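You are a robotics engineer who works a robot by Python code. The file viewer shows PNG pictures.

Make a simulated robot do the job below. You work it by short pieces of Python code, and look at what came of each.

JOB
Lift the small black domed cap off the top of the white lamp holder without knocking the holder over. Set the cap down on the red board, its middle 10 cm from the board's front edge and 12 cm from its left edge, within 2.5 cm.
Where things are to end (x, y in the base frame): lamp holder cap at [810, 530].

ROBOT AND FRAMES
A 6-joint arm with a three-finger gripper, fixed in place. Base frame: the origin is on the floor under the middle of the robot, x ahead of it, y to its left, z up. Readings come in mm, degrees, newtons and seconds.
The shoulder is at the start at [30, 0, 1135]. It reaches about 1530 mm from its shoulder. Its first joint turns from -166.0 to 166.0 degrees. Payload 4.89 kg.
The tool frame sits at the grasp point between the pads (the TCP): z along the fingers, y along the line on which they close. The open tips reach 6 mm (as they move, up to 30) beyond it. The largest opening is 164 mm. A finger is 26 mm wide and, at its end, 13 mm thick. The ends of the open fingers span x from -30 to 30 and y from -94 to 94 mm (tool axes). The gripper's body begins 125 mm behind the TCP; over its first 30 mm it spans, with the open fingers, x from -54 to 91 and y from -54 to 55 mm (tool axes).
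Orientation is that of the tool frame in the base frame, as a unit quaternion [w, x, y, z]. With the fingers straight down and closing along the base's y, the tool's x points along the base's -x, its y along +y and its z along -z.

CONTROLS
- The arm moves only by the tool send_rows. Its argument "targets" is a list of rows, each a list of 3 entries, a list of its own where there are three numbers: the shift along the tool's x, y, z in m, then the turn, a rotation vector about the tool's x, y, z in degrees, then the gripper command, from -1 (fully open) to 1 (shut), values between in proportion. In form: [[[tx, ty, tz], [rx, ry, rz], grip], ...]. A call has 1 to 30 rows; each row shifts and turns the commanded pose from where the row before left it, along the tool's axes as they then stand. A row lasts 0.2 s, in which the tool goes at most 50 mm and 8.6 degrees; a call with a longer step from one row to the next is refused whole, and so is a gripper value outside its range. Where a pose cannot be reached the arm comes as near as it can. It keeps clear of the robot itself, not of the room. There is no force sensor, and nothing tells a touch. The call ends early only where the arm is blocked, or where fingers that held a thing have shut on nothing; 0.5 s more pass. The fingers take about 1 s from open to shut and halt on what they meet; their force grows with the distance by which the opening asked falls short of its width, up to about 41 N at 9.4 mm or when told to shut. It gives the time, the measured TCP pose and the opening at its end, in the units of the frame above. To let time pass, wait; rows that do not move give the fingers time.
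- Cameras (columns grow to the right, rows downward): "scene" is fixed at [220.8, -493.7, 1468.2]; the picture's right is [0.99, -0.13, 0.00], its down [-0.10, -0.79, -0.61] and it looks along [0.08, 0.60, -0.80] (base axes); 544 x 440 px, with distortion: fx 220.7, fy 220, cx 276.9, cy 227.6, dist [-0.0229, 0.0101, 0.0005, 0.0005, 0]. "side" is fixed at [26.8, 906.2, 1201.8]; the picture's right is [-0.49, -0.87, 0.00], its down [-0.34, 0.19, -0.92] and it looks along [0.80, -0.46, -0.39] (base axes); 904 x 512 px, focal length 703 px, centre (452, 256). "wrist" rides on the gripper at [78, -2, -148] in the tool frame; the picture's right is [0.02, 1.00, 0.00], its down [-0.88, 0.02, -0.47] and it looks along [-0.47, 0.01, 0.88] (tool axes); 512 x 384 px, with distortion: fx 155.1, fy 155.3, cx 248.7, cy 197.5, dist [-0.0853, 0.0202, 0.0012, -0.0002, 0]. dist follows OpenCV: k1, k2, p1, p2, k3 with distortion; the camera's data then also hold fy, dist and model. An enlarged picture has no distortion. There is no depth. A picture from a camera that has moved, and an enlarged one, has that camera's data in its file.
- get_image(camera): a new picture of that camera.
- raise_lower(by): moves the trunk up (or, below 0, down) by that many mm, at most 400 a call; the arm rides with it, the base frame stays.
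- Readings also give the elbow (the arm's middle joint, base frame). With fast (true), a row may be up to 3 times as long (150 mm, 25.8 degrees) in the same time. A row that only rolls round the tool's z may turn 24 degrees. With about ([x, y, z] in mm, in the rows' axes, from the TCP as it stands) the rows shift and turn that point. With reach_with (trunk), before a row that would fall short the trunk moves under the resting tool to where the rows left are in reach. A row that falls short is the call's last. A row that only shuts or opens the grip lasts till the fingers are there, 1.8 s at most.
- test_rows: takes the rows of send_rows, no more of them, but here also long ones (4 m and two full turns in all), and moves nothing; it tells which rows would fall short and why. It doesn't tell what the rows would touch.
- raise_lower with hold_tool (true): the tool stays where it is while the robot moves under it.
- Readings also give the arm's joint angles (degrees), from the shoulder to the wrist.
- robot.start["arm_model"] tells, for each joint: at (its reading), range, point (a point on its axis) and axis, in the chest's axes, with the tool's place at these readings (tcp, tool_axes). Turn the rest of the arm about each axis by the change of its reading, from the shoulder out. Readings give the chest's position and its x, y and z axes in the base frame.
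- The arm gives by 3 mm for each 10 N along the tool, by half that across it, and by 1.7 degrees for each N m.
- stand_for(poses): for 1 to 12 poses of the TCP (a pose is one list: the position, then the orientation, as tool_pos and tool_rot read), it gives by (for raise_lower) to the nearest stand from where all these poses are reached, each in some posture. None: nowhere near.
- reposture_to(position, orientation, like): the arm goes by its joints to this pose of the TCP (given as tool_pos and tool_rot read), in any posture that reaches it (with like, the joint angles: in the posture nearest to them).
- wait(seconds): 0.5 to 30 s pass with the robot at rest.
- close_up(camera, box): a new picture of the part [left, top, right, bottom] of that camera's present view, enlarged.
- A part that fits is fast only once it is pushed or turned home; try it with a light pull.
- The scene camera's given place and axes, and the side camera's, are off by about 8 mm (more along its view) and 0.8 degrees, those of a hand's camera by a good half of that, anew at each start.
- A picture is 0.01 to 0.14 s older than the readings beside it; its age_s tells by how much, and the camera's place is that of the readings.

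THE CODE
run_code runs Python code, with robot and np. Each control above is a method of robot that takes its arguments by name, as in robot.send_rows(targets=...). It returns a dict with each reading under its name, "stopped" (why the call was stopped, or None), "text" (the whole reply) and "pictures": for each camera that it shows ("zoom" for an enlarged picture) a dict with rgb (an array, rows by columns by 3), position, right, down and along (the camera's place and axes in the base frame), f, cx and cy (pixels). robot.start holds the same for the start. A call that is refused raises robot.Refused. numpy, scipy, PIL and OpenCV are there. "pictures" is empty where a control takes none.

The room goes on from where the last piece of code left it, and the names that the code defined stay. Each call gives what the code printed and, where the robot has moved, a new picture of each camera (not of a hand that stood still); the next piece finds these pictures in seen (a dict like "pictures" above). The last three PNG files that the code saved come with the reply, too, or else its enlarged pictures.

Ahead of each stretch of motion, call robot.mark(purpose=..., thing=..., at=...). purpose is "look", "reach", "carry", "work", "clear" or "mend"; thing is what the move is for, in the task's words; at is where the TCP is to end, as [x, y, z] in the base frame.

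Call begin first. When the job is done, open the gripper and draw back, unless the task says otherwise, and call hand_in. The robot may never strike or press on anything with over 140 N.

Request:
begin()

```text
The code runs in /workdir/runs/start0.
time_s: 0.0
tool_pos: [461.0, 504.7, 973.7]
tool_rot: [0.0, -0.001, 1.0, 0.0]
grip_width: 163.4
joint angles: [-49.6, 20.8, 0.0, 139.8, 0.0, 90.0, 49.5]
elbow: [165.2, 159.5, 1690.6]
trunk travel left (down, up): [-182.0, 208.0]
chest position: [-2.2, 0.5, 1134.9]
chest axes: [[1.0, 0.0004, 0.0], [-0.0004, 1.0, 0.0], [0.0, 0.0, 1.0]]
at 0 s; pictures: scene, wrist, side
```

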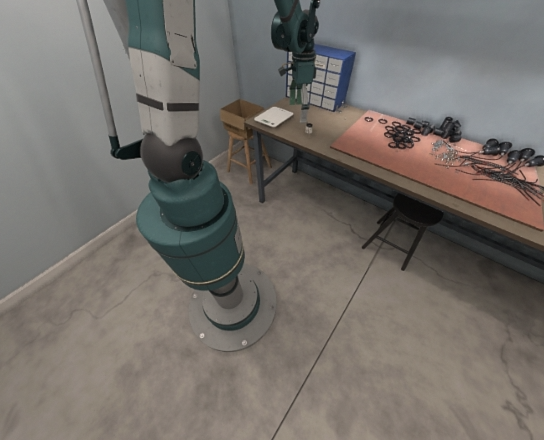

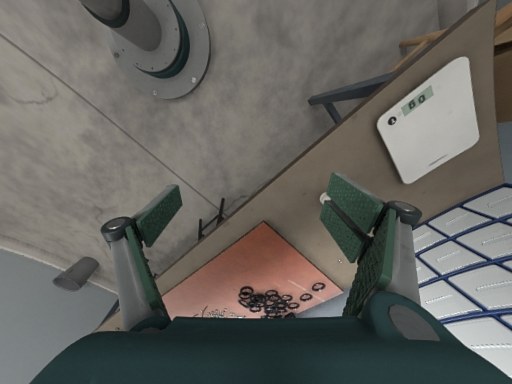

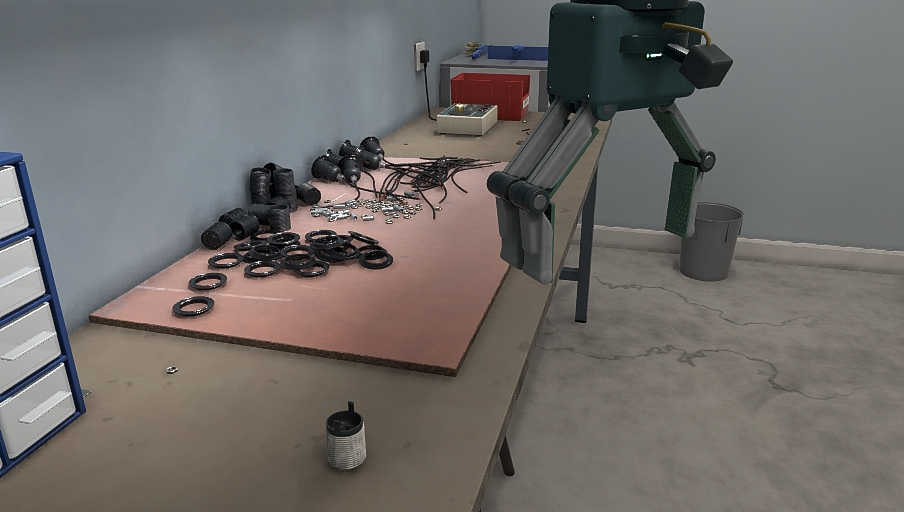

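```python
print(robot.start.keys())
print(robot.start['text'])
print(robot.start['arm_model'])
for k,p in robot.start['pictures'].items():
    print(k,{a:(b if a!='rgb' else b.shape) for a,b in p.items()})
z1=robot.close_up(camera='side',box=[296,385,396,485])
z2=robot.close_up(camera='scene',box=[280,100,340,150])
z3=robot.close_up(camera='wrist',box=[290,170,370,230])
for z in (z1,z2,z3):
    print(z['text']); p=z['pictures']['zoom']; print({a:(b if a!='rgb' else b.shape) for a,b in p.items()})
```

```text
dict_keys(['stopped', 'text', 'time_s', 'tool_pos', 'tool_rot', 'grip_width', 'joint angles', 'elbow', 'trunk travel left (down, up)', 'chest position', 'chest axes', 'pictures', 'arm_model'])
time_s: 0.0
tool_pos: [461.0, 504.7, 973.7]
tool_rot: [0.0, -0.001, 1.0, 0.0]
grip_width: 163.4
joint angles: [-49.6, 20.8, 0.0, 139.8, 0.0, 90.0, 49.5]
elbow: [165.2, 159.5, 1690.6]
trunk travel left (down, up): [-182.0, 208.0]
chest position: [-2.2, 0.5, 1134.9]
chest axes: [[1.0, 0.0004, 0.0], [-0.0004, 1.0, 0.0], [0.0, 0.0, 1.0]]
{'at': [-49.56, 20.77, 0.0, 139.78, 0.0, 90.0, 49.53], 'range': [[-164.0, 164.0], [-52.0, 84.0], [0.0, 0.0], [28.0, 167.0], [-164.0, 164.0], [-115.0, 115.0], [-172.0, 172.0]], 'point': [[30.0, 0.0, -178.0], [30.0, 0.0, 0.0], [70.9, 48.0, 166.3], [166.4, 160.0, 554.3], [395.6, 428.9, 136.4], [460.5, 505.0, 136.4], [460.5, 505.0, 71.4]], 'axis': [[0.0, 0.0, -1.0], [0.0, 0.0, 0.0], [0.0, 0.0, 0.0], [0.0, 0.0, 0.0], [0.6487, 0.761, 0.0], [-0.761, 0.6487, -0.0001], [0.0001, 0.0, -1.0]], 'slides': [False, False, False, False, False, False, False], 'tcp': [460.5, 505.0, -160.6], 'tool_axes': [[-1.0, -0.0005, -0.0001], [-0.0005, 1.0, 0.0], [0.0001, 0.0, -1.0]]}
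scene {'position': array([ 220.8, -493.7, 1468.2]), 'right': array([ 0.9918, -0.1277,  0.    ]), 'down': array([-0.1016, -0.7894, -0.6054]), 'along': array([ 0.0773,  0.6004, -0.7959]), 'f': 220.7, 'cx': 276.9, 'cy': 227.6, 'fy': 220.0, 'dist': array([-0.0229,  0.0101,  0.0005,  0.0005,  0.    ]), 'model': 'radial', 'age_s': 0.1, 'rgb': (440, 544, 3)}
wrist {'position': array([ 382. ,  504.4, 1121.9]), 'right': array([-2.280e-02,  9.997e-01, -1.000e-04]), 'down': array([0.8806, 0.0201, 0.4733]), 'along': array([ 0.4732,  0.0107, -0.8809]), 'f': 155.1, 'cx': 248.7, 'cy': 197.5, 'fy': 155.3, 'dist': array([-0.0853,  0.0202,  0.0012, -0.0002,  0.    ]), 'model': 'radial', 'age_s': 0.089, 'rgb': (384, 512, 3)}
side {'position': array([  26.8,  906.2, 1201.8]), 'right': array([-0.4946, -0.8691,  0.    ]), 'down': array([-0.3407,  0.1939, -0.9199]), 'along': array([ 0.7995, -0.455 , -0.392 ]), 'f': 703.4, 'cx': 452.0, 'cy': 256.0, 'age_s': 0.097, 'rgb': (512, 904, 3)}
5.12 times; it has an f, cx and cy of its own
{'position': array([  26.8,  906.2, 1201.8]), 'right': array([-0.4946, -0.8691,  0.    ]), 'down': array([-0.3407,  0.1939, -0.9199]), 'along': array([ 0.7995, -0.455 , -0.392 ]), 'f': 3601.2, 'cx': 994.7, 'cy': -660.5, 'age_s': 0.097, 'rgb': (512, 904, 3)}
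8.65 times; it has an f, cx and cy of its own
{'position': array([ 220.8, -493.7, 1468.2]), 'right': array([ 0.9918, -0.1277,  0.    ]), 'down': array([-0.1016, -0.7894, -0.6054]), 'along': array([ 0.0773,  0.6004, -0.7959]), 'f': 1909.7, 'cx': -16.7, 'cy': 1117.0, 'age_s': 0.1, 'rgb': (442, 544, 3)}
5.93 times; it has an f, cx and cy of its own
{'position': array([ 382. ,  504.4, 1121.9]), 'right': array([-2.280e-02,  9.997e-01, -1.000e-04]), 'down': array([0.8806, 0.0201, 0.4733]), 'along': array([ 0.4732,  0.0107, -0.8809]), 'f': 919.8, 'cx': -246.3, 'cy': 177.3, 'age_s': 0.089, 'rgb': (384, 512, 3)}
at 0 s; pictures: 002_zoom.png, 003_zoom.png, 004_zoom.png
```

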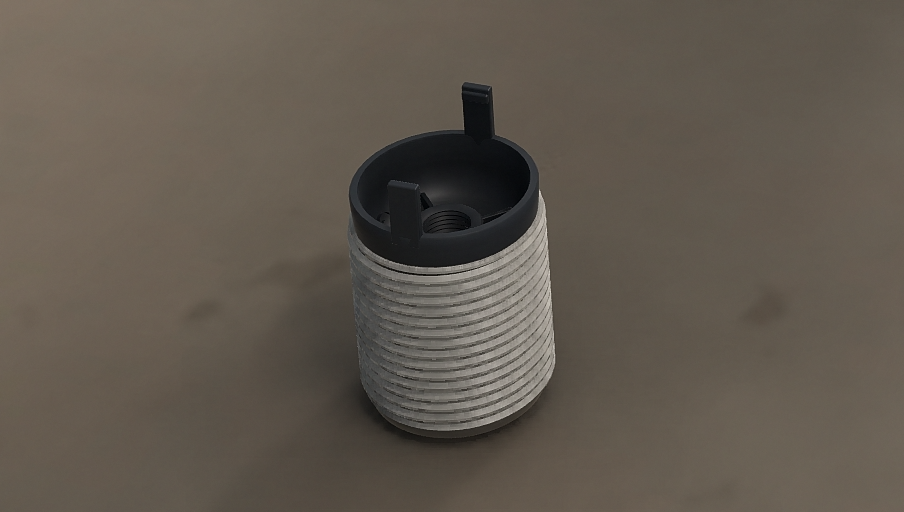

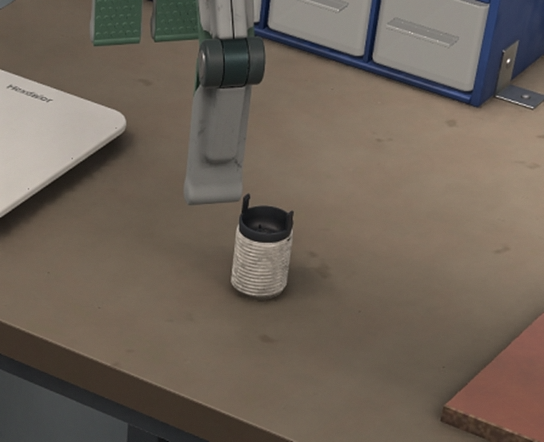

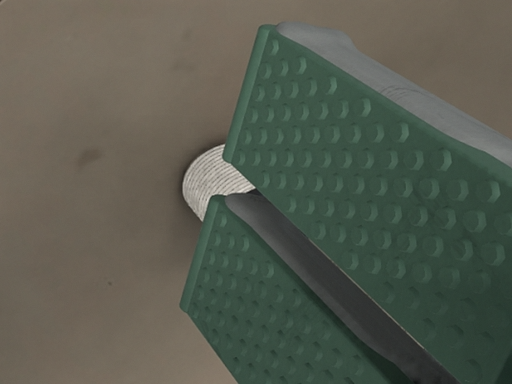

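```python
import cv2
from PIL import Image
from scipy.spatial.transform import Rotation as Rot
def ray(p,u,v):
    if 'dist' in p:
        K=np.array([[p['f'],0,p['cx']],[0,p.get('fy',p['f']),p['cy']],[0,0,1]])
        x,y=cv2.undistortPoints(np.array([[[u,v]]],float),K,np.array(p['dist'],float))[0,0]
    else:
        x,y=(u-p['cx'])/p['f'],(v-p['cy'])/p['f']
    d=x*p['right']+y*p['down']+p['along']
    return np.array(p['position'],float),d/np.linalg.norm(d)
def tri(rs):
    A=np.zeros((3,3));b=np.zeros(3)
    for o,d in rs:
        M=np.eye(3)-np.outer(d,d);A+=M;b+=M@o
    X=np.linalg.solve(A,b)
    return X,[np.linalg.norm(np.cross(X-o,d)) for o,d in rs]
def onz(r,z):
    o,d=r;return o+d*(z-o[2])/d[2]
def proj(p,X):
    d=np.array(X,float)-p['position'];c=np.array([d@p['right'],d@p['down'],d@p['along']])
    x,y=c[0]/c[2],c[1]/c[2]
    if 'dist' in p:
        k1,k2,p1,p2,k3=p['dist'];r2=x*x+y*y;s=1+k1*r2+k2*r2*r2+k3*r2**3
        x,y=x*s+2*p1*x*y+p2*(r2+2*x*x),y*s+p1*(r2+2*y*y)+2*p2*x*y
    return np.array([p['cx']+p['f']*x,p['cy']+p.get('fy',p['f'])*y])
S=robot.start['pictures']
Z1,Z2,Z3=[z['pictures']['zoom'] for z in (z1,z2,z3)]
print('rim centre',tri([ray(Z1,444,184),ray(Z2,266.5,219)]))
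print('tab A',tri([ray(Z1,404,183),ray(Z2,247,194)]))
print('tab B',tri([ray(Z1,477,85),ray(Z2,291,211)]))
print('board corner',tri([ray(S['side'],456,369),ray(Z2,443,407),ray(S['wrist'],264,221.5)]))
print('board corner',tri([ray(S['side'],456,369),ray(Z2,443,407)]))
print('board corner',tri([ray(S['side'],456,369),ray(S['wrist'],264,221.5)]))
print('board corner2',tri([ray(S['side'],89,315),ray(S['scene'],368,110),ray(S['wrist'],343,291)]))
print('nut',tri([ray(S['side'],171,370),ray(S['wrist'],340,261)]))
z4=robot.close_up(camera='side',box=[460,130,760,300])
z5=robot.close_up(camera='scene',box=[260,50,350,140])
z6=robot.close_up(camera='wrist',box=[220,190,370,310])
```

```text
rim centre (array([562.63792815, 724.45996406, 805.40128723]), [np.float64(10.66543203025827), np.float64(10.665432030258138)])
tab A (array([550.58349035, 736.03415413, 817.37120024]), [np.float64(10.52843981910528), np.float64(10.528439819105294)])
tab B (array([575.187219  , 712.32016529, 815.84451492]), [np.float64(10.99360666204326), np.float64(10.99360666204318)])
board corner (array([646.24800334, 554.59922096, 765.7757266 ]), [np.float64(12.024665209198602), np.float64(9.514421183631189), np.float64(2.9475208105297903)])
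board corner (array([644.77970232, 555.38788615, 765.100827  ]), [np.float64(10.72384993701817), np.float64(10.723849937018187)])
board corner (array([649.80359541, 551.87585738, 755.79066063]), [np.float64(6.7572846694328845), np.float64(6.757284669432988)])
board corner2 (array([1007.42633629,  917.01785318,  769.16104682]), [np.float64(14.359633950324364), np.float64(17.971604420983844), np.float64(4.585839391144273)])
nut (array([827.33208896, 843.29870777, 749.99805599]), [np.float64(7.224915055635716), np.float64(7.224915055635771)])
at 0 s; pictures: 005_zoom.png, 006_zoom.png, 007_zoom.png
```

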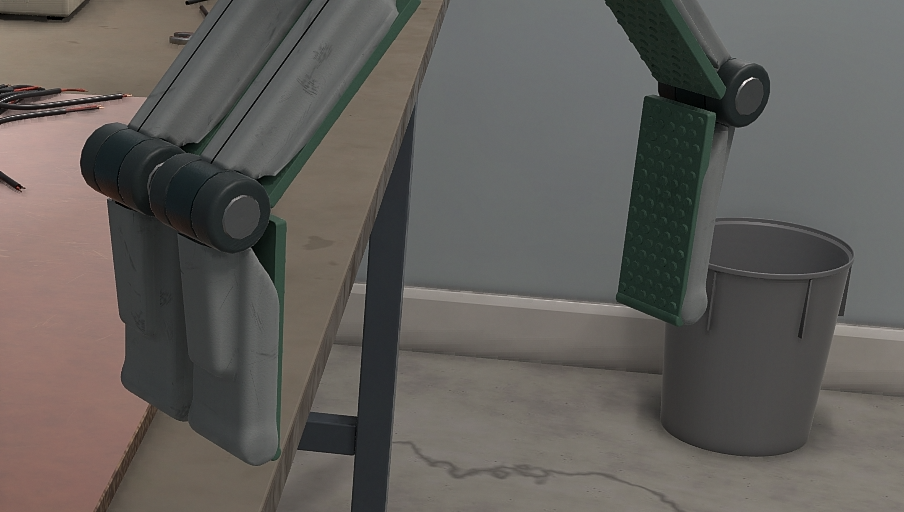

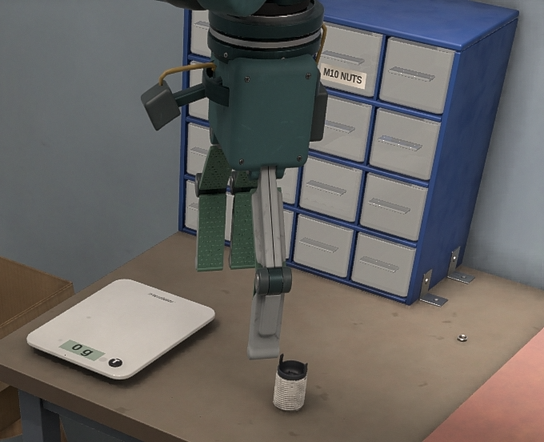

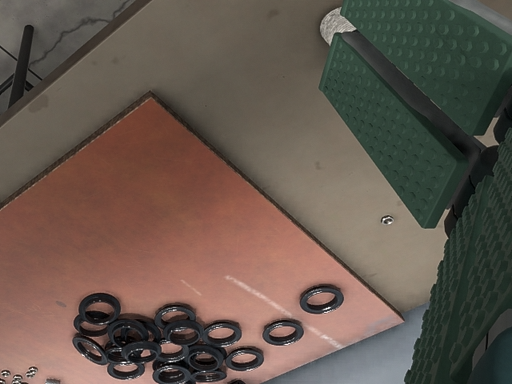

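```python
Z4,Z5,Z6=[z['pictures']['zoom'] for z in (z4,z5,z6)]
def zoom(cam,u,v,w):
    H,W=S[cam]['rgb'].shape[:2]
    h=w*H/W
    return robot.close_up(camera=cam,box=[int(u-w/2),int(v-h/2),int(u+w/2),int(v+h/2)])['pictures']['zoom']
Z7=zoom('scene',300,105,68)
Z8=zoom('scene',362,125,90)
Z9=zoom('side',170,330,220)
```

```text
at 0 s; pictures: 008_zoom.png, 009_zoom.png, 010_zoom.png
```

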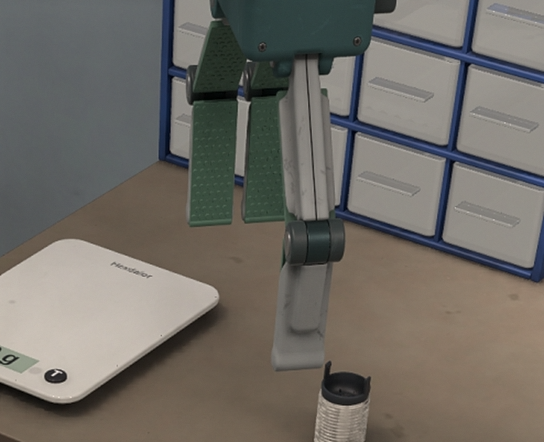

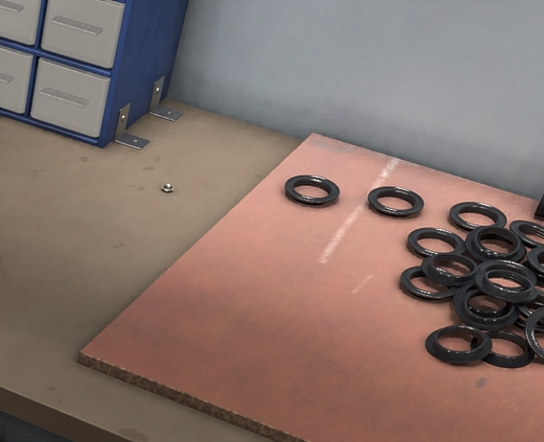

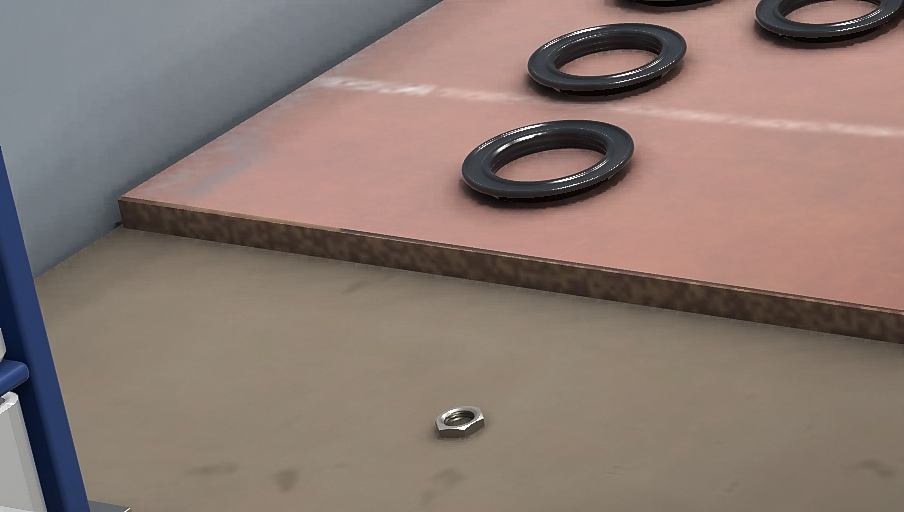

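```python
Z10=zoom('wrist',322,275,85)
Z11=zoom('wrist',165,205,85)
Z12=zoom('wrist',280,225,85)
```

```text
at 0 s; pictures: 011_zoom.png, 012_zoom.png, 013_zoom.png
```

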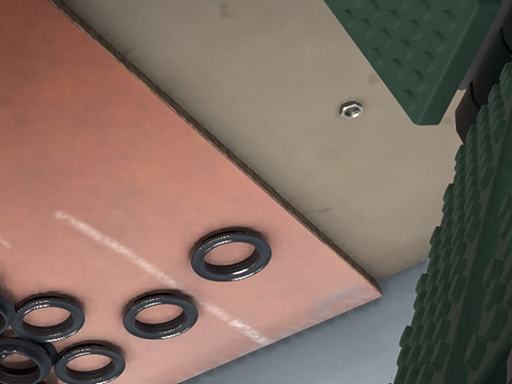

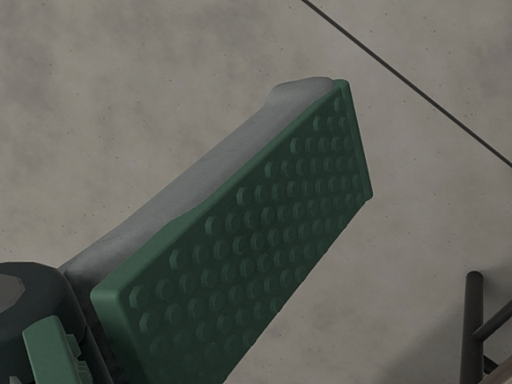

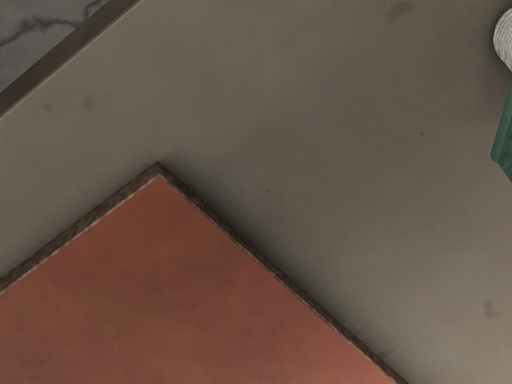

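```python
Z13=zoom('side',430,380,260)
Z14=zoom('wrist',160,55,130)
Z15=zoom('scene',233,310,120)
```

```text
at 0 s; pictures: 014_zoom.png, 015_zoom.png, 016_zoom.png
```

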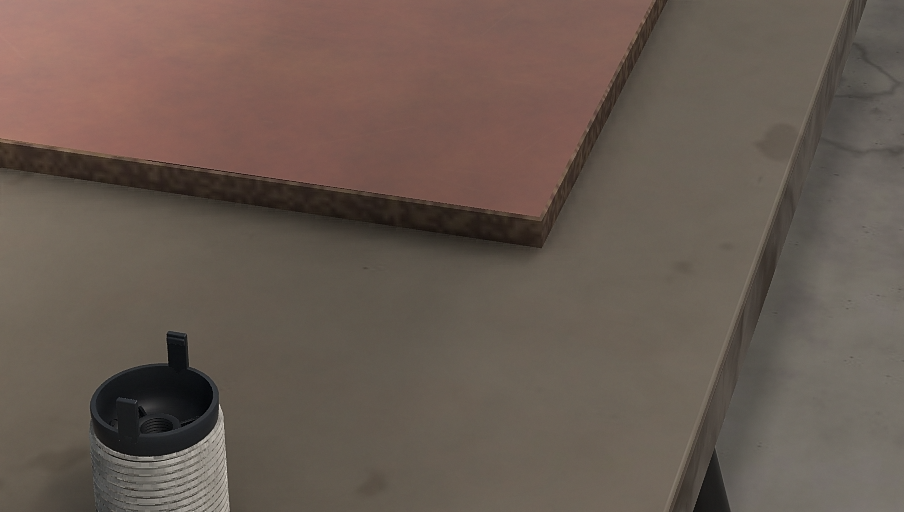

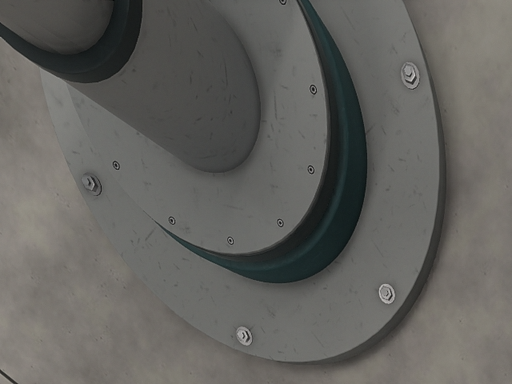

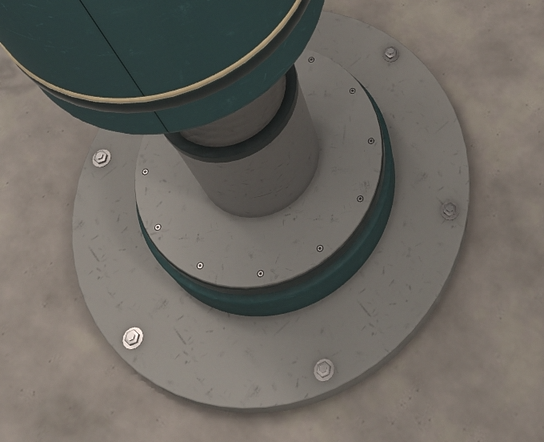

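```python
from scipy.optimize import least_squares
for uv in [(391,54),(449,210),(323,369),(132,338),(100,158)]: print(onz(ray(Z15,*uv),25).round(0))
for uv in [(410,75),(386,293),(244,336),(90,183)]: print(onz(ray(Z14,*uv),25).round(0))
def tag(p,c): p['cam']=c; return p
for c in S: tag(S[c],c)
for p in (Z1,Z4,Z9,Z13): tag(p,'side')
for p in (Z2,Z5,Z7,Z8,Z15): tag(p,'scene')
for p in (Z3,Z6,Z10,Z11,Z12,Z14): tag(p,'wrist')
T0=np.array(robot.start['tool_pos'])
def tw(x,y,z): return T0+np.array([-x,y,-z])
for nm,P in dict(s1=tw(13,-81.7,6),s2=tw(-13,-81.7,6),d1=tw(30,81.7,6),d2=tw(4,81.7,6),d3=tw(-4,81.7,6),d4=tw(-30,81.7,6)).items():
    print(nm,'side',proj(Z4,P).round(),'scene',proj(Z7,P).round(),'wrist',proj(Z11 if nm[0]=='s' else Z3,P).round())
```

```text
[183. 208.  25.]
[247. -45.  25.]
[  60. -228.   25.]
[-192. -158.   25.]
[-258.   96.   25.]
[-64. 245.  25.]
[186. 172.  25.]
[250. -79.  25.]
[  61. -261.   25.]
s1 side [667. 308.] scene [283. 402.] wrist [315.  66.]
s2 side [605. 282.] scene [329. 399.] wrist [342. 182.]
d1 side [271. 439.] scene [204. 268.] wrist [219.  15.]
d2 side [214. 404.] scene [246. 265.] wrist [183. 149.]
d3 side [197. 394.] scene [259. 264.] wrist [172. 186.]
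d4 side [144. 363.] scene [300. 262.] wrist [142. 298.]
at 0 s; pictures: none, as the robot has not moved
```

```python
def quatR(q): return Rot.from_quat([q[1],q[2],q[3],q[0]]).as_matrix()
R0=quatR(robot.start['tool_rot'])
def corr(p,c):
    # c: 6 params in camera axes
    M=np.stack([p['right'],p['down'],p['along']],1)
    M2=M@Rot.from_rotvec(np.radians(c[3:6])).as_matrix()
    q=dict(p);q['position']=p['position']+M@c[:3];q['right'],q['down'],q['along']=M2.T
    return q
obs={
 'rim':[(Z1,444,184,2),(Z2,266.5,219,1.5)],
 'tabA':[(Z1,404,183,2),(Z2,247,194.5,1.5)],
 'tabB':[(Z1,477,85,2),(Z2,291,211,1.5)],
 'bc_top':[(Z13,541,219,2),(Z2,443,406,1.5),(Z8,79,352,1.5),(Z12,159.5,173,1.5)],
 'bc_bot':[(Z13,542,247,2),(Z2,441,422,2),(Z12,158,161,2)],
 'bb_top':[(Z9,118,198,2),(Z8,312,133,1.5),(Z10,383,295,1.5)],
 'nut':[(Z9,460,416,2),(Z8,167.5,187,1.5),(Z10,351.5,111,1.5)],
 'ring1':[(Z9,548,156,2),(Z8,312.5,187.5,1.5),(Z10,231.5,256,1.5)],
 'ring2':[(Z9,607,55,2),(Z8,396,199.5,1.5),(Z10,161,316,1.5)],
 'stain1':[(Z1,766,307,5),(Z2,267,338,2),(Z3,89,158,2),(Z13,373,486,2.5)],
 'stain2':[(Z13,682,267,2),(Z12,88,101,2)],
 'stain3':[(Z13,727,246,2),(Z12,48,106,2)],
 'bolt0':[(Z15,391,54,1.5),(Z14,386,293,1.5)],
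 'bolt1':[(Z15,449,210,1.5),(Z14,244,336,1.5)],
 'bolt2':[(Z15,323,369,1.5),(Z14,90,183,1.5)],
 'bolt3':[(Z15,132,338,1.5)],
 'bolt4':[(Z15,100,158,1.5)],
 'bolt5':[(Z14,410,75,1.5)],
 's1':[(Z4,680,325,3),(Z11,347,81,2)],
 's2':[(Z4,616,300,3),(Z11,372,197,2)],
 'd1':[(Z4,280,458,4),(Z7,188,225,2),(Z3,261,26,2)],
 'd2':[(Z7,231,223,2),(Z3,223,159,2)],
 'd3':[(Z7,243,223,2),(Z3,211,197,2)],
 'd4':[(Z3,180,308,2)],
}
known=dict(s1=(13,-81.7,6),s2=(-13,-81.7,6),d1=(30,81.7,6),d2=(4,81.7,6),d3=(-4,81.7,6),d4=(-30,81.7,6))
cams=['side','scene','wrist']
def solve(obs,extra=None,verbose=True):
    names=[n for n in obs if n not in known and not n.startswith('bolt')]
    x0=list(np.zeros(18))+[0,0,25,260,45, 0,0, 750,762]
    for n in names: x0+=list(tri([ray(o[0],o[1],o[2]) for o in obs[n]])[0])
    def unpack(x):
        C={c:x[6*i:6*i+6] for i,c in enumerate(cams)}
        P={n:x[27+3*i:30+3*i] for i,n in enumerate(names)}
        for k in range(6):
            a=np.radians(x[22]-60*k);P['bolt%d'%k]=np.array([x[18]+x[21]*np.cos(a),x[19]+x[21]*np.sin(a),x[20]])
        for n,v in known.items(): P[n]=T0+R0@np.array([v[0],v[1]+np.sign(v[1])*x[23],v[2]+x[24]])
        return C,P
    def res(x):
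        C,P=unpack(x);r=[]
        for n,L in obs.items():
            for p,u,v,s in L: r+=list((proj(corr(p,C[p['cam']]),P[n])-[u,v])/s)
        for c in cams:
            k=0.55 if c=='wrist' else 1
            r+=list(C[c]/(k*np.array([5,5,9,.5,.5,.5])))
        r+=[x[18]/5,x[19]/2,(x[20]-25)/15,x[23]/1.5,x[24]/1]
        for n in names:
            if n.startswith('stain') or n=='bc_bot': r.append((P[n][2]-x[25])/0.3)
            if n in('bc_top','bb_top'): r.append((P[n][2]-x[26])/0.3)
        r+=[(P['ring1'][2]-P['ring2'][2])/0.5,(P['tabA'][2]-P['tabB'][2])/1,(P['nut'][2]-x[25]-3.5)/1]
        if extra: r+=list(extra(C,P,x))
        return np.array(r)
    s=least_squares(res,np.array(x0,float))
    C,P=unpack(s.x);cov=np.linalg.inv(s.jac.T@s.jac);sd=np.sqrt(np.diag(cov))
    if verbose:
        print('cost',s.cost,len(s.fun)-len(s.x));print(s.x[18:27].round(1),sd[18:27].round(1))
        for c in cams: print(c,C[c].round(2))
        for n in obs:
            print(n,P[n].round(1),sd[27+3*names.index(n):30+3*names.index(n)].round(1) if n in names else '',[ (proj(corr(p,C[p['cam']]),P[n])-[u,v]).round(1).tolist() for p,u,v,_ in obs[n]])
    return C,P,s.x
C,P,xx=solve(obs)
```

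```text
cost 12.992664444106905 77
[ 2.000e+00 -7.000e-01  4.970e+01  2.545e+02  4.370e+01  6.000e-01
 -1.000e-01  7.392e+02  7.506e+02] [2.7 1.8 5.9 1.4 0.2 0.5 0.9 1.7 1.8]
side [ 0.68 -2.32 -7.01  0.32 -0.48  0.18]
scene [ 2.48  3.81  8.83 -0.67  0.16  0.47]
wrist [-6.14 -2.27  0.12  0.05 -0.17  0.25]
rim [579.9 720.5 787.5] [1.4 1.5 1.6] [[-0.1, -0.1], [-0.2, 0.2]]
tabA [568.3 732.1 799.2] [1.4 1.6 1.6] [[0.1, 0.4], [0.4, 0.0]]
tabB [592.2 708.  798.8] [1.4 1.5 1.6] [[-0.1, -0.4], [-0.5, 0.0]]
bc_top [660.3 548.5 750.6] [1.3 1.  1.7] [[0.4, 0.6], [0.3, -0.1], [-0.2, 0.0], [0.1, 0.4]]
bc_bot [660.7 548.3 739.2] [1.5 1.1 1.7] [[-0.6, -0.3], [-0.4, -0.1], [-0.8, -0.4]]
bb_top [1040.2  926.5  750.6] [3.7 3.1 1.8] [[0.1, -0.5], [0.7, -1.1], [0.1, -1.3]]
nut [846.8 846.9 742.8] [2.6 2.5 1.8] [[0.3, 0.6], [0.4, -0.7], [-0.0, 0.2]]
ring1 [983.6 793.9 757.7] [3.3 2.4 2. ] [[-0.3, 0.3], [-0.6, 0.6], [-0.4, 0.7]]
ring2 [1060.6  758.3  757.7] [3.6 2.4 2. ] [[-0.4, -0.5], [-0.8, 0.4], [-0.4, 0.4]]
stain1 [571.6 657.2 739.3] [1.2 1.3 1.7] [[-0.7, 1.9], [-0.2, 0.7], [-0.1, -0.4], [-0.3, -1.1]]
stain2 [625.4 512.1 739.2] [1.4 1.  1.7] [[0.8, -0.2], [1.1, 0.7]]
stain3 [628.6 491.7 739.3] [1.4 1.  1.7] [[0.1, 0.4], [0.0, 0.4]]
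bolt0 [186.  175.1  49.7]  [[-0.5, -0.5], [0.6, 0.3]]
bolt1 [246.3 -72.2  49.7]  [[0.0, 0.5], [-0.2, -0.4]]
bolt2 [  62.3 -248.    49.7]  [[-0.1, 0.8], [0.7, 0.3]]
bolt3 [-182.  -176.6   49.7]  [[-0.2, -0.4]]
bolt4 [-242.3   70.7   49.7]  [[0.8, -0.4]]
bolt5 [-58.3 246.6  49.7]  [[-0.2, -0.6]]
s1 [448.2 422.4 967.8]  [[-1.7, 0.2], [-0.5, 0.3]]
s2 [474.2 422.5 967.8]  [[0.5, -0.4], [-0.0, -0.3]]
d1 [430.8 586.9 967.8]  [[2.2, -0.1], [0.6, 0.9], [-0.1, -0.2]]
d2 [456.8 587.  967.8]  [[-0.1, 0.0], [-0.5, 0.3]]
d3 [464.8 587.  967.8]  [[0.8, -0.9], [0.7, -0.3]]
d4 [490.8 587.  967.8]  [[-0.2, -0.3]]
at 0 s; pictures: none, as the robot has not moved
```

```python
def cc(p): return corr(p,C[p['cam']])
def crop(p,box,k,fn,curves=(),pts=(),gamma=0.7):
    l,t,r,b=box
    im=(255*(p['rgb'][t:b,l:r]/255.)**gamma).astype(np.uint8)
    im=cv2.resize(im,None,fx=k,fy=k,interpolation=cv2.INTER_CUBIC)
    q=cc(p)
    for cv_,col in curves:
        for X in cv_:
            u,v=proj(q,X); cv2.circle(im,(int(round((u-l)*k)),int(round((v-t)*k))),1,col,-1)
    for X in pts:
        u,v=proj(q,X); cv2.drawMarker(im,(int(round((u-l)*k)),int(round((v-t)*k))),(255,0,0),cv2.MARKER_CROSS,9,1)
    Image.fromarray(im).save(fn)
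def circ(c,r,n=60):
    a=np.linspace(0,2*np.pi,n,endpoint=False);return np.array(c)+np.stack([r*np.cos(a),r*np.sin(a),0*a],1)
c=P['rim']
crop(Z1,(320,60,590,460),2.5,'a.png',[(circ(c,18.2),(255,0,0)),(circ(c-[0,0,7],18.2),(0,255,0)),(circ([c[0],c[1],739.2],18),(0,255,255))])
crop(Z1,(330,70,570,310),4,'b.png',gamma=0.5)
```

```text
at 0 s; pictures: a.png, b.png
```

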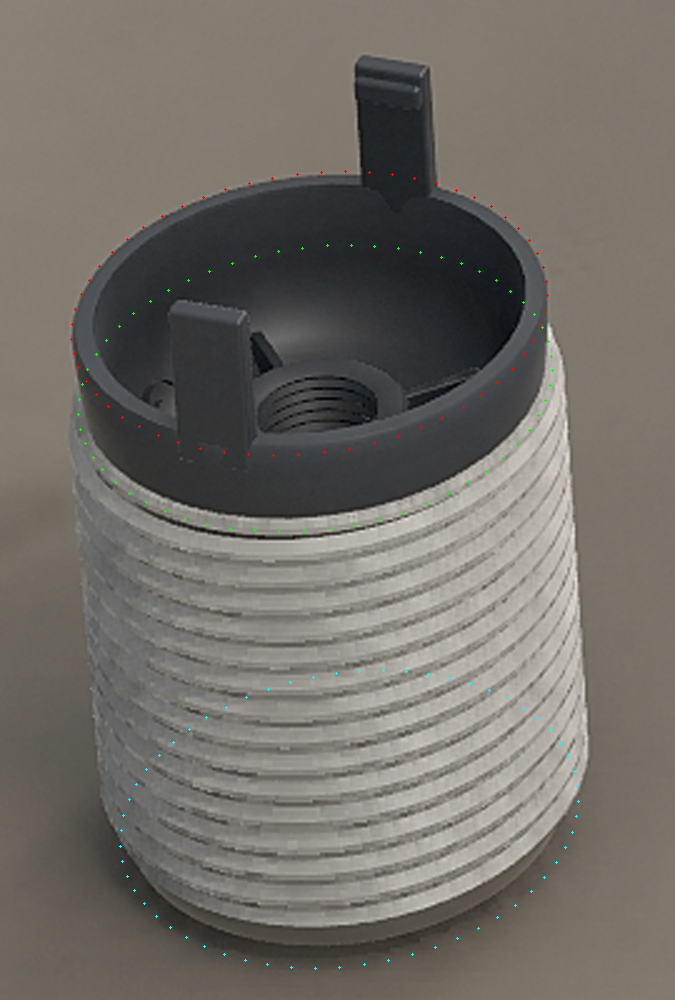

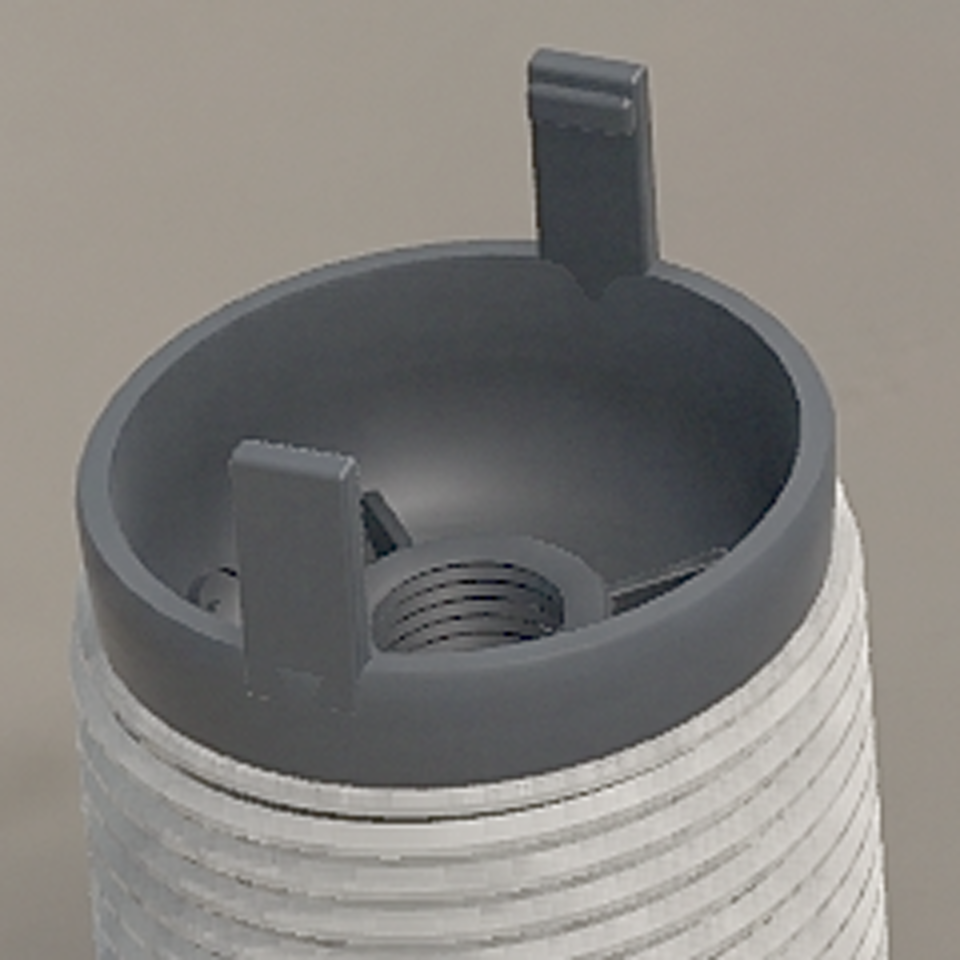

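```python
def gcmd(w): return float(np.clip(1-2*w/164.,-1,1))
Rdown=np.diag([-1.,1,-1])
def Ryaw(a): return Rot.from_euler('z',a,degrees=True).as_matrix()@Rdown
def mkrows(p0,Ra,way):
    rows=[];p,R=np.array(p0,float),Ra
    for q,Q,g in way:
        rows.append([(R.T@(np.array(q)-p)/1000).tolist(),Rot.from_matrix(R.T@Q).as_rotvec(degrees=True).tolist(),float(g)])
        p,R=np.array(q,float),Q
    return rows
def ease(t): return t*t*(3-2*t)
def bez(pts,s):
    pts=[np.array(p,float) for p in pts]
    while len(pts)>1: pts=[(1-s)*a+s*b for a,b in zip(pts[:-1],pts[1:])]
    return pts[0]
Rg=Ryaw(-45)
pre=np.array([580,720.3,850.])
n=13;way=[]
rv=Rot.from_matrix(R0.T@Rg).as_rotvec()
for i in range(1,n+1):
    s=ease(i/n);s2=ease(min(1,i/(n-2)))
    way.append((bez([T0,[pre[0]-10,pre[1]-18,935],pre],s),R0@Rot.from_rotvec(rv*s2).as_matrix(),gcmd(164+(56-164)*min(1,i/8))))
rows=mkrows(T0,R0,way)
print([round(np.linalg.norm(r[0])*1000) for r in rows])
t=robot.test_rows(targets=rows+mkrows(pre,Rg,[([580,720,810],Rg,0.3),([580,720,870],Rg,0.3),([812,531,860],Rg,0.3),([812,531,790],Rg,0.3)]))
print(t['text'])
```

```text
[8, 21, 30, 35, 37, 35, 32, 27, 22, 17, 13, 8, 3]
every row is in reach
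at 0 s; pictures: scene, wrist, side
```

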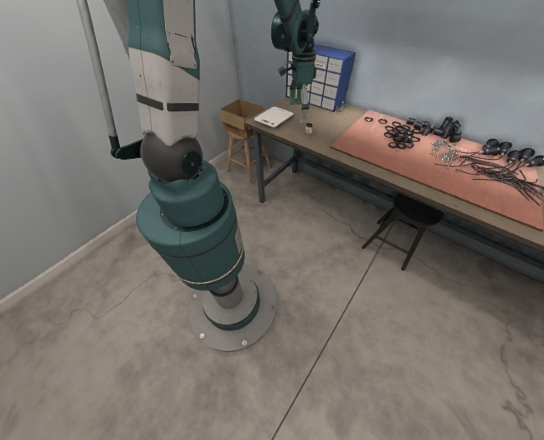

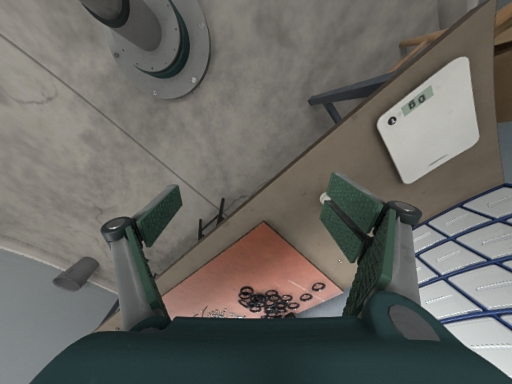

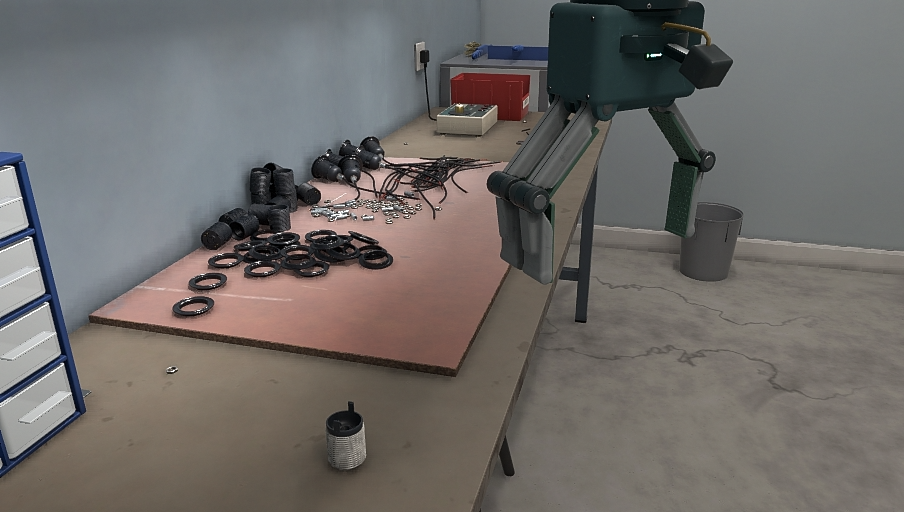

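```python
robot.mark(purpose='reach',thing='lamp holder cap',at=[580,720,811])
r1=robot.send_rows(targets=rows);print(r1['text'])
cmdp,cmdR=pre.copy(),Rg
def zoom(cam,u,v,w):
    H,W=S[cam]['rgb'].shape[:2]
    h=w*H/W
    return tag(robot.close_up(camera=cam,box=[int(u-w/2),int(v-h/2),int(u+w/2),int(v+h/2)])['pictures']['zoom'],cam)
A1=zoom('side',345,405,200)
A2=zoom('scene',309,120,68)
A3=zoom('wrist',252,180,110)
```

```text
time_s: 3.0
tool_pos: [580.6, 719.5, 850.8]
tool_rot: [-0.001, 0.385, 0.923, 0.0]
grip_width: 55.3
joint angles: [-52.6, 46.4, 0.0, 136.4, 0.1, 90.0, 97.9]
elbow: [294.0, 340.0, 1545.4]
joints allow a turn about the tool's z of: [70.0, -270.0]
trunk travel left (down, up): [-182.0, 208.0]
chest position: [-2.2, 0.5, 1134.9]
chest axes: [[1.0, 0.0, 0.0], [0.0, 1.0, 0.0], [0.0, 0.0, 1.0]]
at 3 s; pictures: scene, wrist, side, 020_zoom.png, 021_zoom.png, 022_zoom.png
```

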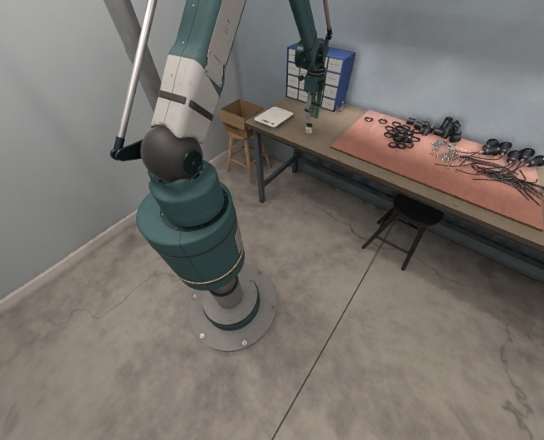

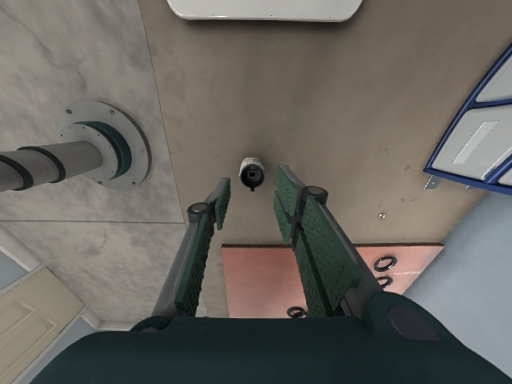

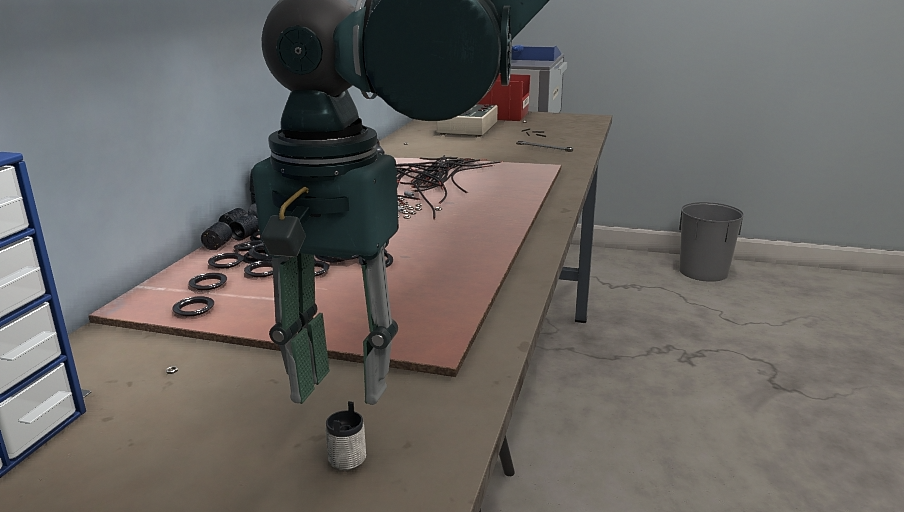

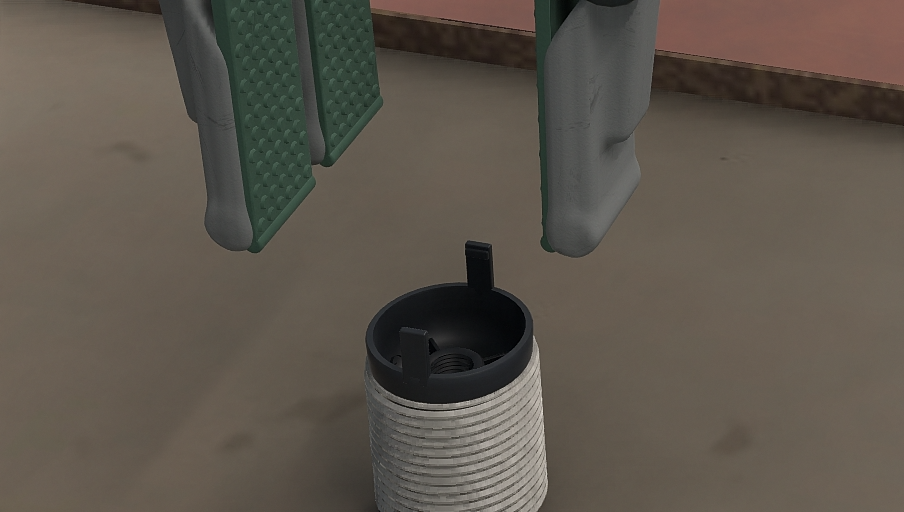

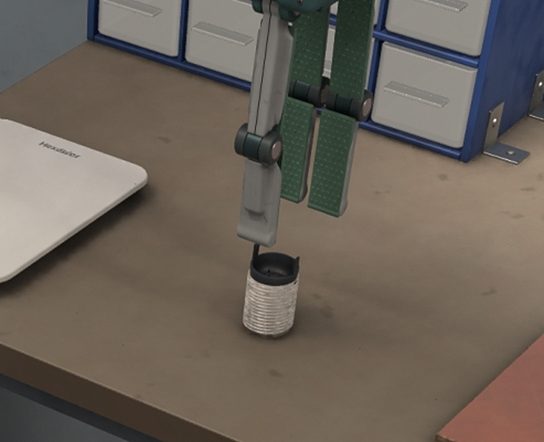

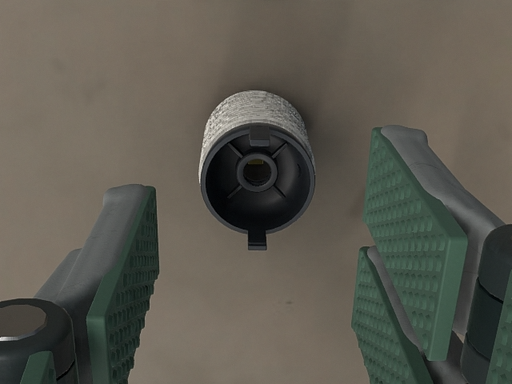

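```python
A4=zoom('wrist',250,265,110)
T1=np.array(r1['tool_pos']);R1=quatR(r1['tool_rot'])
obs2={k:list(v) for k,v in obs.items()}
obs2['rim']+=[(A3,257.5,178,1.5),(A1,449.5,329.5,2)]
obs2['tabA']+=[(A3,259.5,143,2)]
obs2['tabB']+=[(A3,257,247.5,1.5)]
obs2['e_d1']=[(A1,256,252,2),(A2,280,198,4),(A3,373,127,2)]
obs2['e_d2']=[(A1,315,185,2),(A2,299,202,2),(A3,363,221,2)]
obs2['e_d3']=[(A1,329,166,2),(A2,307,207,2),(A3,360,247,2)]
obs2['e_d4']=[(A1,383,104,2),(A2,338,216,2),(A3,351,327,2)]
obs2['e_s1']=[(A1,543,250,3),(A3,155,187,2)]
print([ (n,(proj(cc(A3),P[n])).round(1)) for n in ('rim','tabA','tabB')])
C2,P2,xx2=solve(obs2)
for n in P2:
    if n.startswith('e_') or n in('rim','tabA','tabB'): print(n,(R1.T@(P2[n]-T1)).round(1))
crop(A3,(180,80,340,260),5,'a.png',[(circ(P['rim'],18),(255,0,0))],gamma=0.6)
crop(A1,(190,80,660,420),2,'b.png',gamma=0.7)
Image.fromarray(A4['rgb']).save('c.png')
```

```text
[('rim', array([260.9, 184.8])), ('tabA', array([263.5, 145.5])), ('tabB', array([260.1, 250. ]))]
cost 23.813811564205157 98
[ 1.100e+00 -6.000e-01  5.280e+01  2.541e+02  4.380e+01  7.000e-01
 -1.000e-01  7.398e+02  7.510e+02] [2.6 1.7 4.8 1.2 0.2 0.5 0.9 1.3 1.5]
side [ 0.6  -1.28 -6.12  0.37 -0.45  0.08]
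scene [ 6.11  4.05  9.85 -0.62 -0.05  0.45]
wrist [-6.21 -1.79 -0.07  0.18 -0.15  0.19]
rim [577.5 720.7 788.5] [0.6 0.4 1.3] [[-1.1, 0.4], [-1.5, -0.6], [-1.3, 2.3], [-1.0, 1.2]]
tabA [566.7 731.9 799.5] [0.6 0.4 1.3] [[-0.1, 0.2], [0.4, 0.4], [-0.2, -0.2]]
tabB [590.7 708.  799.1] [0.6 0.4 1.3] [[-0.7, -0.5], [-0.4, 0.3], [-0.5, 0.1]]
bc_top [658.9 548.5 751. ] [0.9 0.7 1.5] [[0.2, 0.7], [0.5, -0.1], [-0.0, -0.0], [0.0, -0.0]]
bc_bot [659.3 548.3 739.8] [1.  0.8 1.3] [[-0.6, -0.3], [-0.1, -0.3], [-0.8, -0.8]]
bb_top [1036.3  925.5  751. ] [2.2 1.7 1.5] [[0.2, -0.8], [0.7, -0.9], [0.4, -1.3]]
nut [844.  846.2 743.3] [1.5 1.1 1.5] [[0.2, 0.2], [0.5, -0.5], [0.1, -0.1]]
ring1 [980.5 793.4 758. ] [2.  1.3 1.8] [[-0.3, 0.3], [-0.6, 0.7], [-0.3, 0.7]]
ring2 [1057.2  758.   757.9] [2.3 1.5 1.8] [[-0.3, -0.3], [-0.8, 0.3], [-0.4, 0.5]]
stain1 [570.2 657.  739.8] [0.8 0.6 1.3] [[-0.9, 1.6], [0.2, 0.9], [-0.1, -0.9], [-0.4, -1.3]]
stain2 [624.2 512.2 739.8] [1.1 0.9 1.4] [[0.7, -0.3], [1.0, 0.5]]
stain3 [627.4 491.8 739.8] [1.1 0.9 1.4] [[-0.0, 0.3], [-0.1, 0.3]]
bolt0 [184.5 175.3  52.8]  [[-0.5, -0.5], [0.5, 0.3]]
bolt1 [245.2 -71.5  52.8]  [[0.1, 0.4], [-0.3, -0.3]]
bolt2 [  61.8 -247.4   52.8]  [[-0.3, 0.9], [0.7, 0.5]]
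bolt3 [-182.3 -176.5   52.8]  [[-0.2, -0.4]]
bolt4 [-242.9   70.3   52.8]  [[0.9, -0.4]]
bolt5 [-59.5 246.2  52.8]  [[-0.2, -0.6]]
s1 [448.2 422.3 967.8]  [[-1.5, -0.5], [-0.6, -0.5]]
s2 [474.2 422.4 967.8]  [[0.7, -1.2], [-0.4, -1.1]]
d1 [430.8 587.  967.8]  [[1.2, -1.7], [1.4, 1.3], [-0.2, -0.0]]
d2 [456.8 587.1 967.8]  [[0.7, 0.3], [-0.6, 0.5]]
d3 [464.8 587.1 967.8]  [[1.7, -0.6], [0.6, -0.2]]
d4 [490.8 587.1 967.8]  [[-0.3, -0.2]]
e_d1 [579.4 760.1 820.9] [0.8 0.5 1.4] [[1.7, 0.8], [-10.6, -5.3], [2.3, 0.8]]
e_d2 [597.  741.5 821.5] [0.8 0.5 1.4] [[0.2, -0.3], [-0.3, 0.7], [0.3, -0.3]]
e_d3 [602.7 736.1 821.3] [0.8 0.5 1.4] [[1.3, 0.1], [0.9, -0.9], [1.2, -0.8]]
e_d4 [620.6 717.4 821.6] [0.9 0.5 1.4] [[0.3, -0.6], [0.2, 0.6], [0.3, -0.8]]
e_s1 [550.9 707.9 820.9] [0.7 0.6 1.5] [[0.1, -0.0], [0.0, -0.0]]
rim [ 3.  -1.3 62.3]
tabA [18.5 -1.1 51.3]
tabB [-15.4  -0.9  51.7]
e_d1 [29.6 27.8 29.9]
e_d2 [ 4.  27.2 29.3]
e_d3 [-3.8 27.4 29.5]
e_d4 [-29.7  26.9  29.1]
e_s1 [ 12.6 -29.3  30. ]
at 3 s; pictures: a.png, b.png, c.png
```

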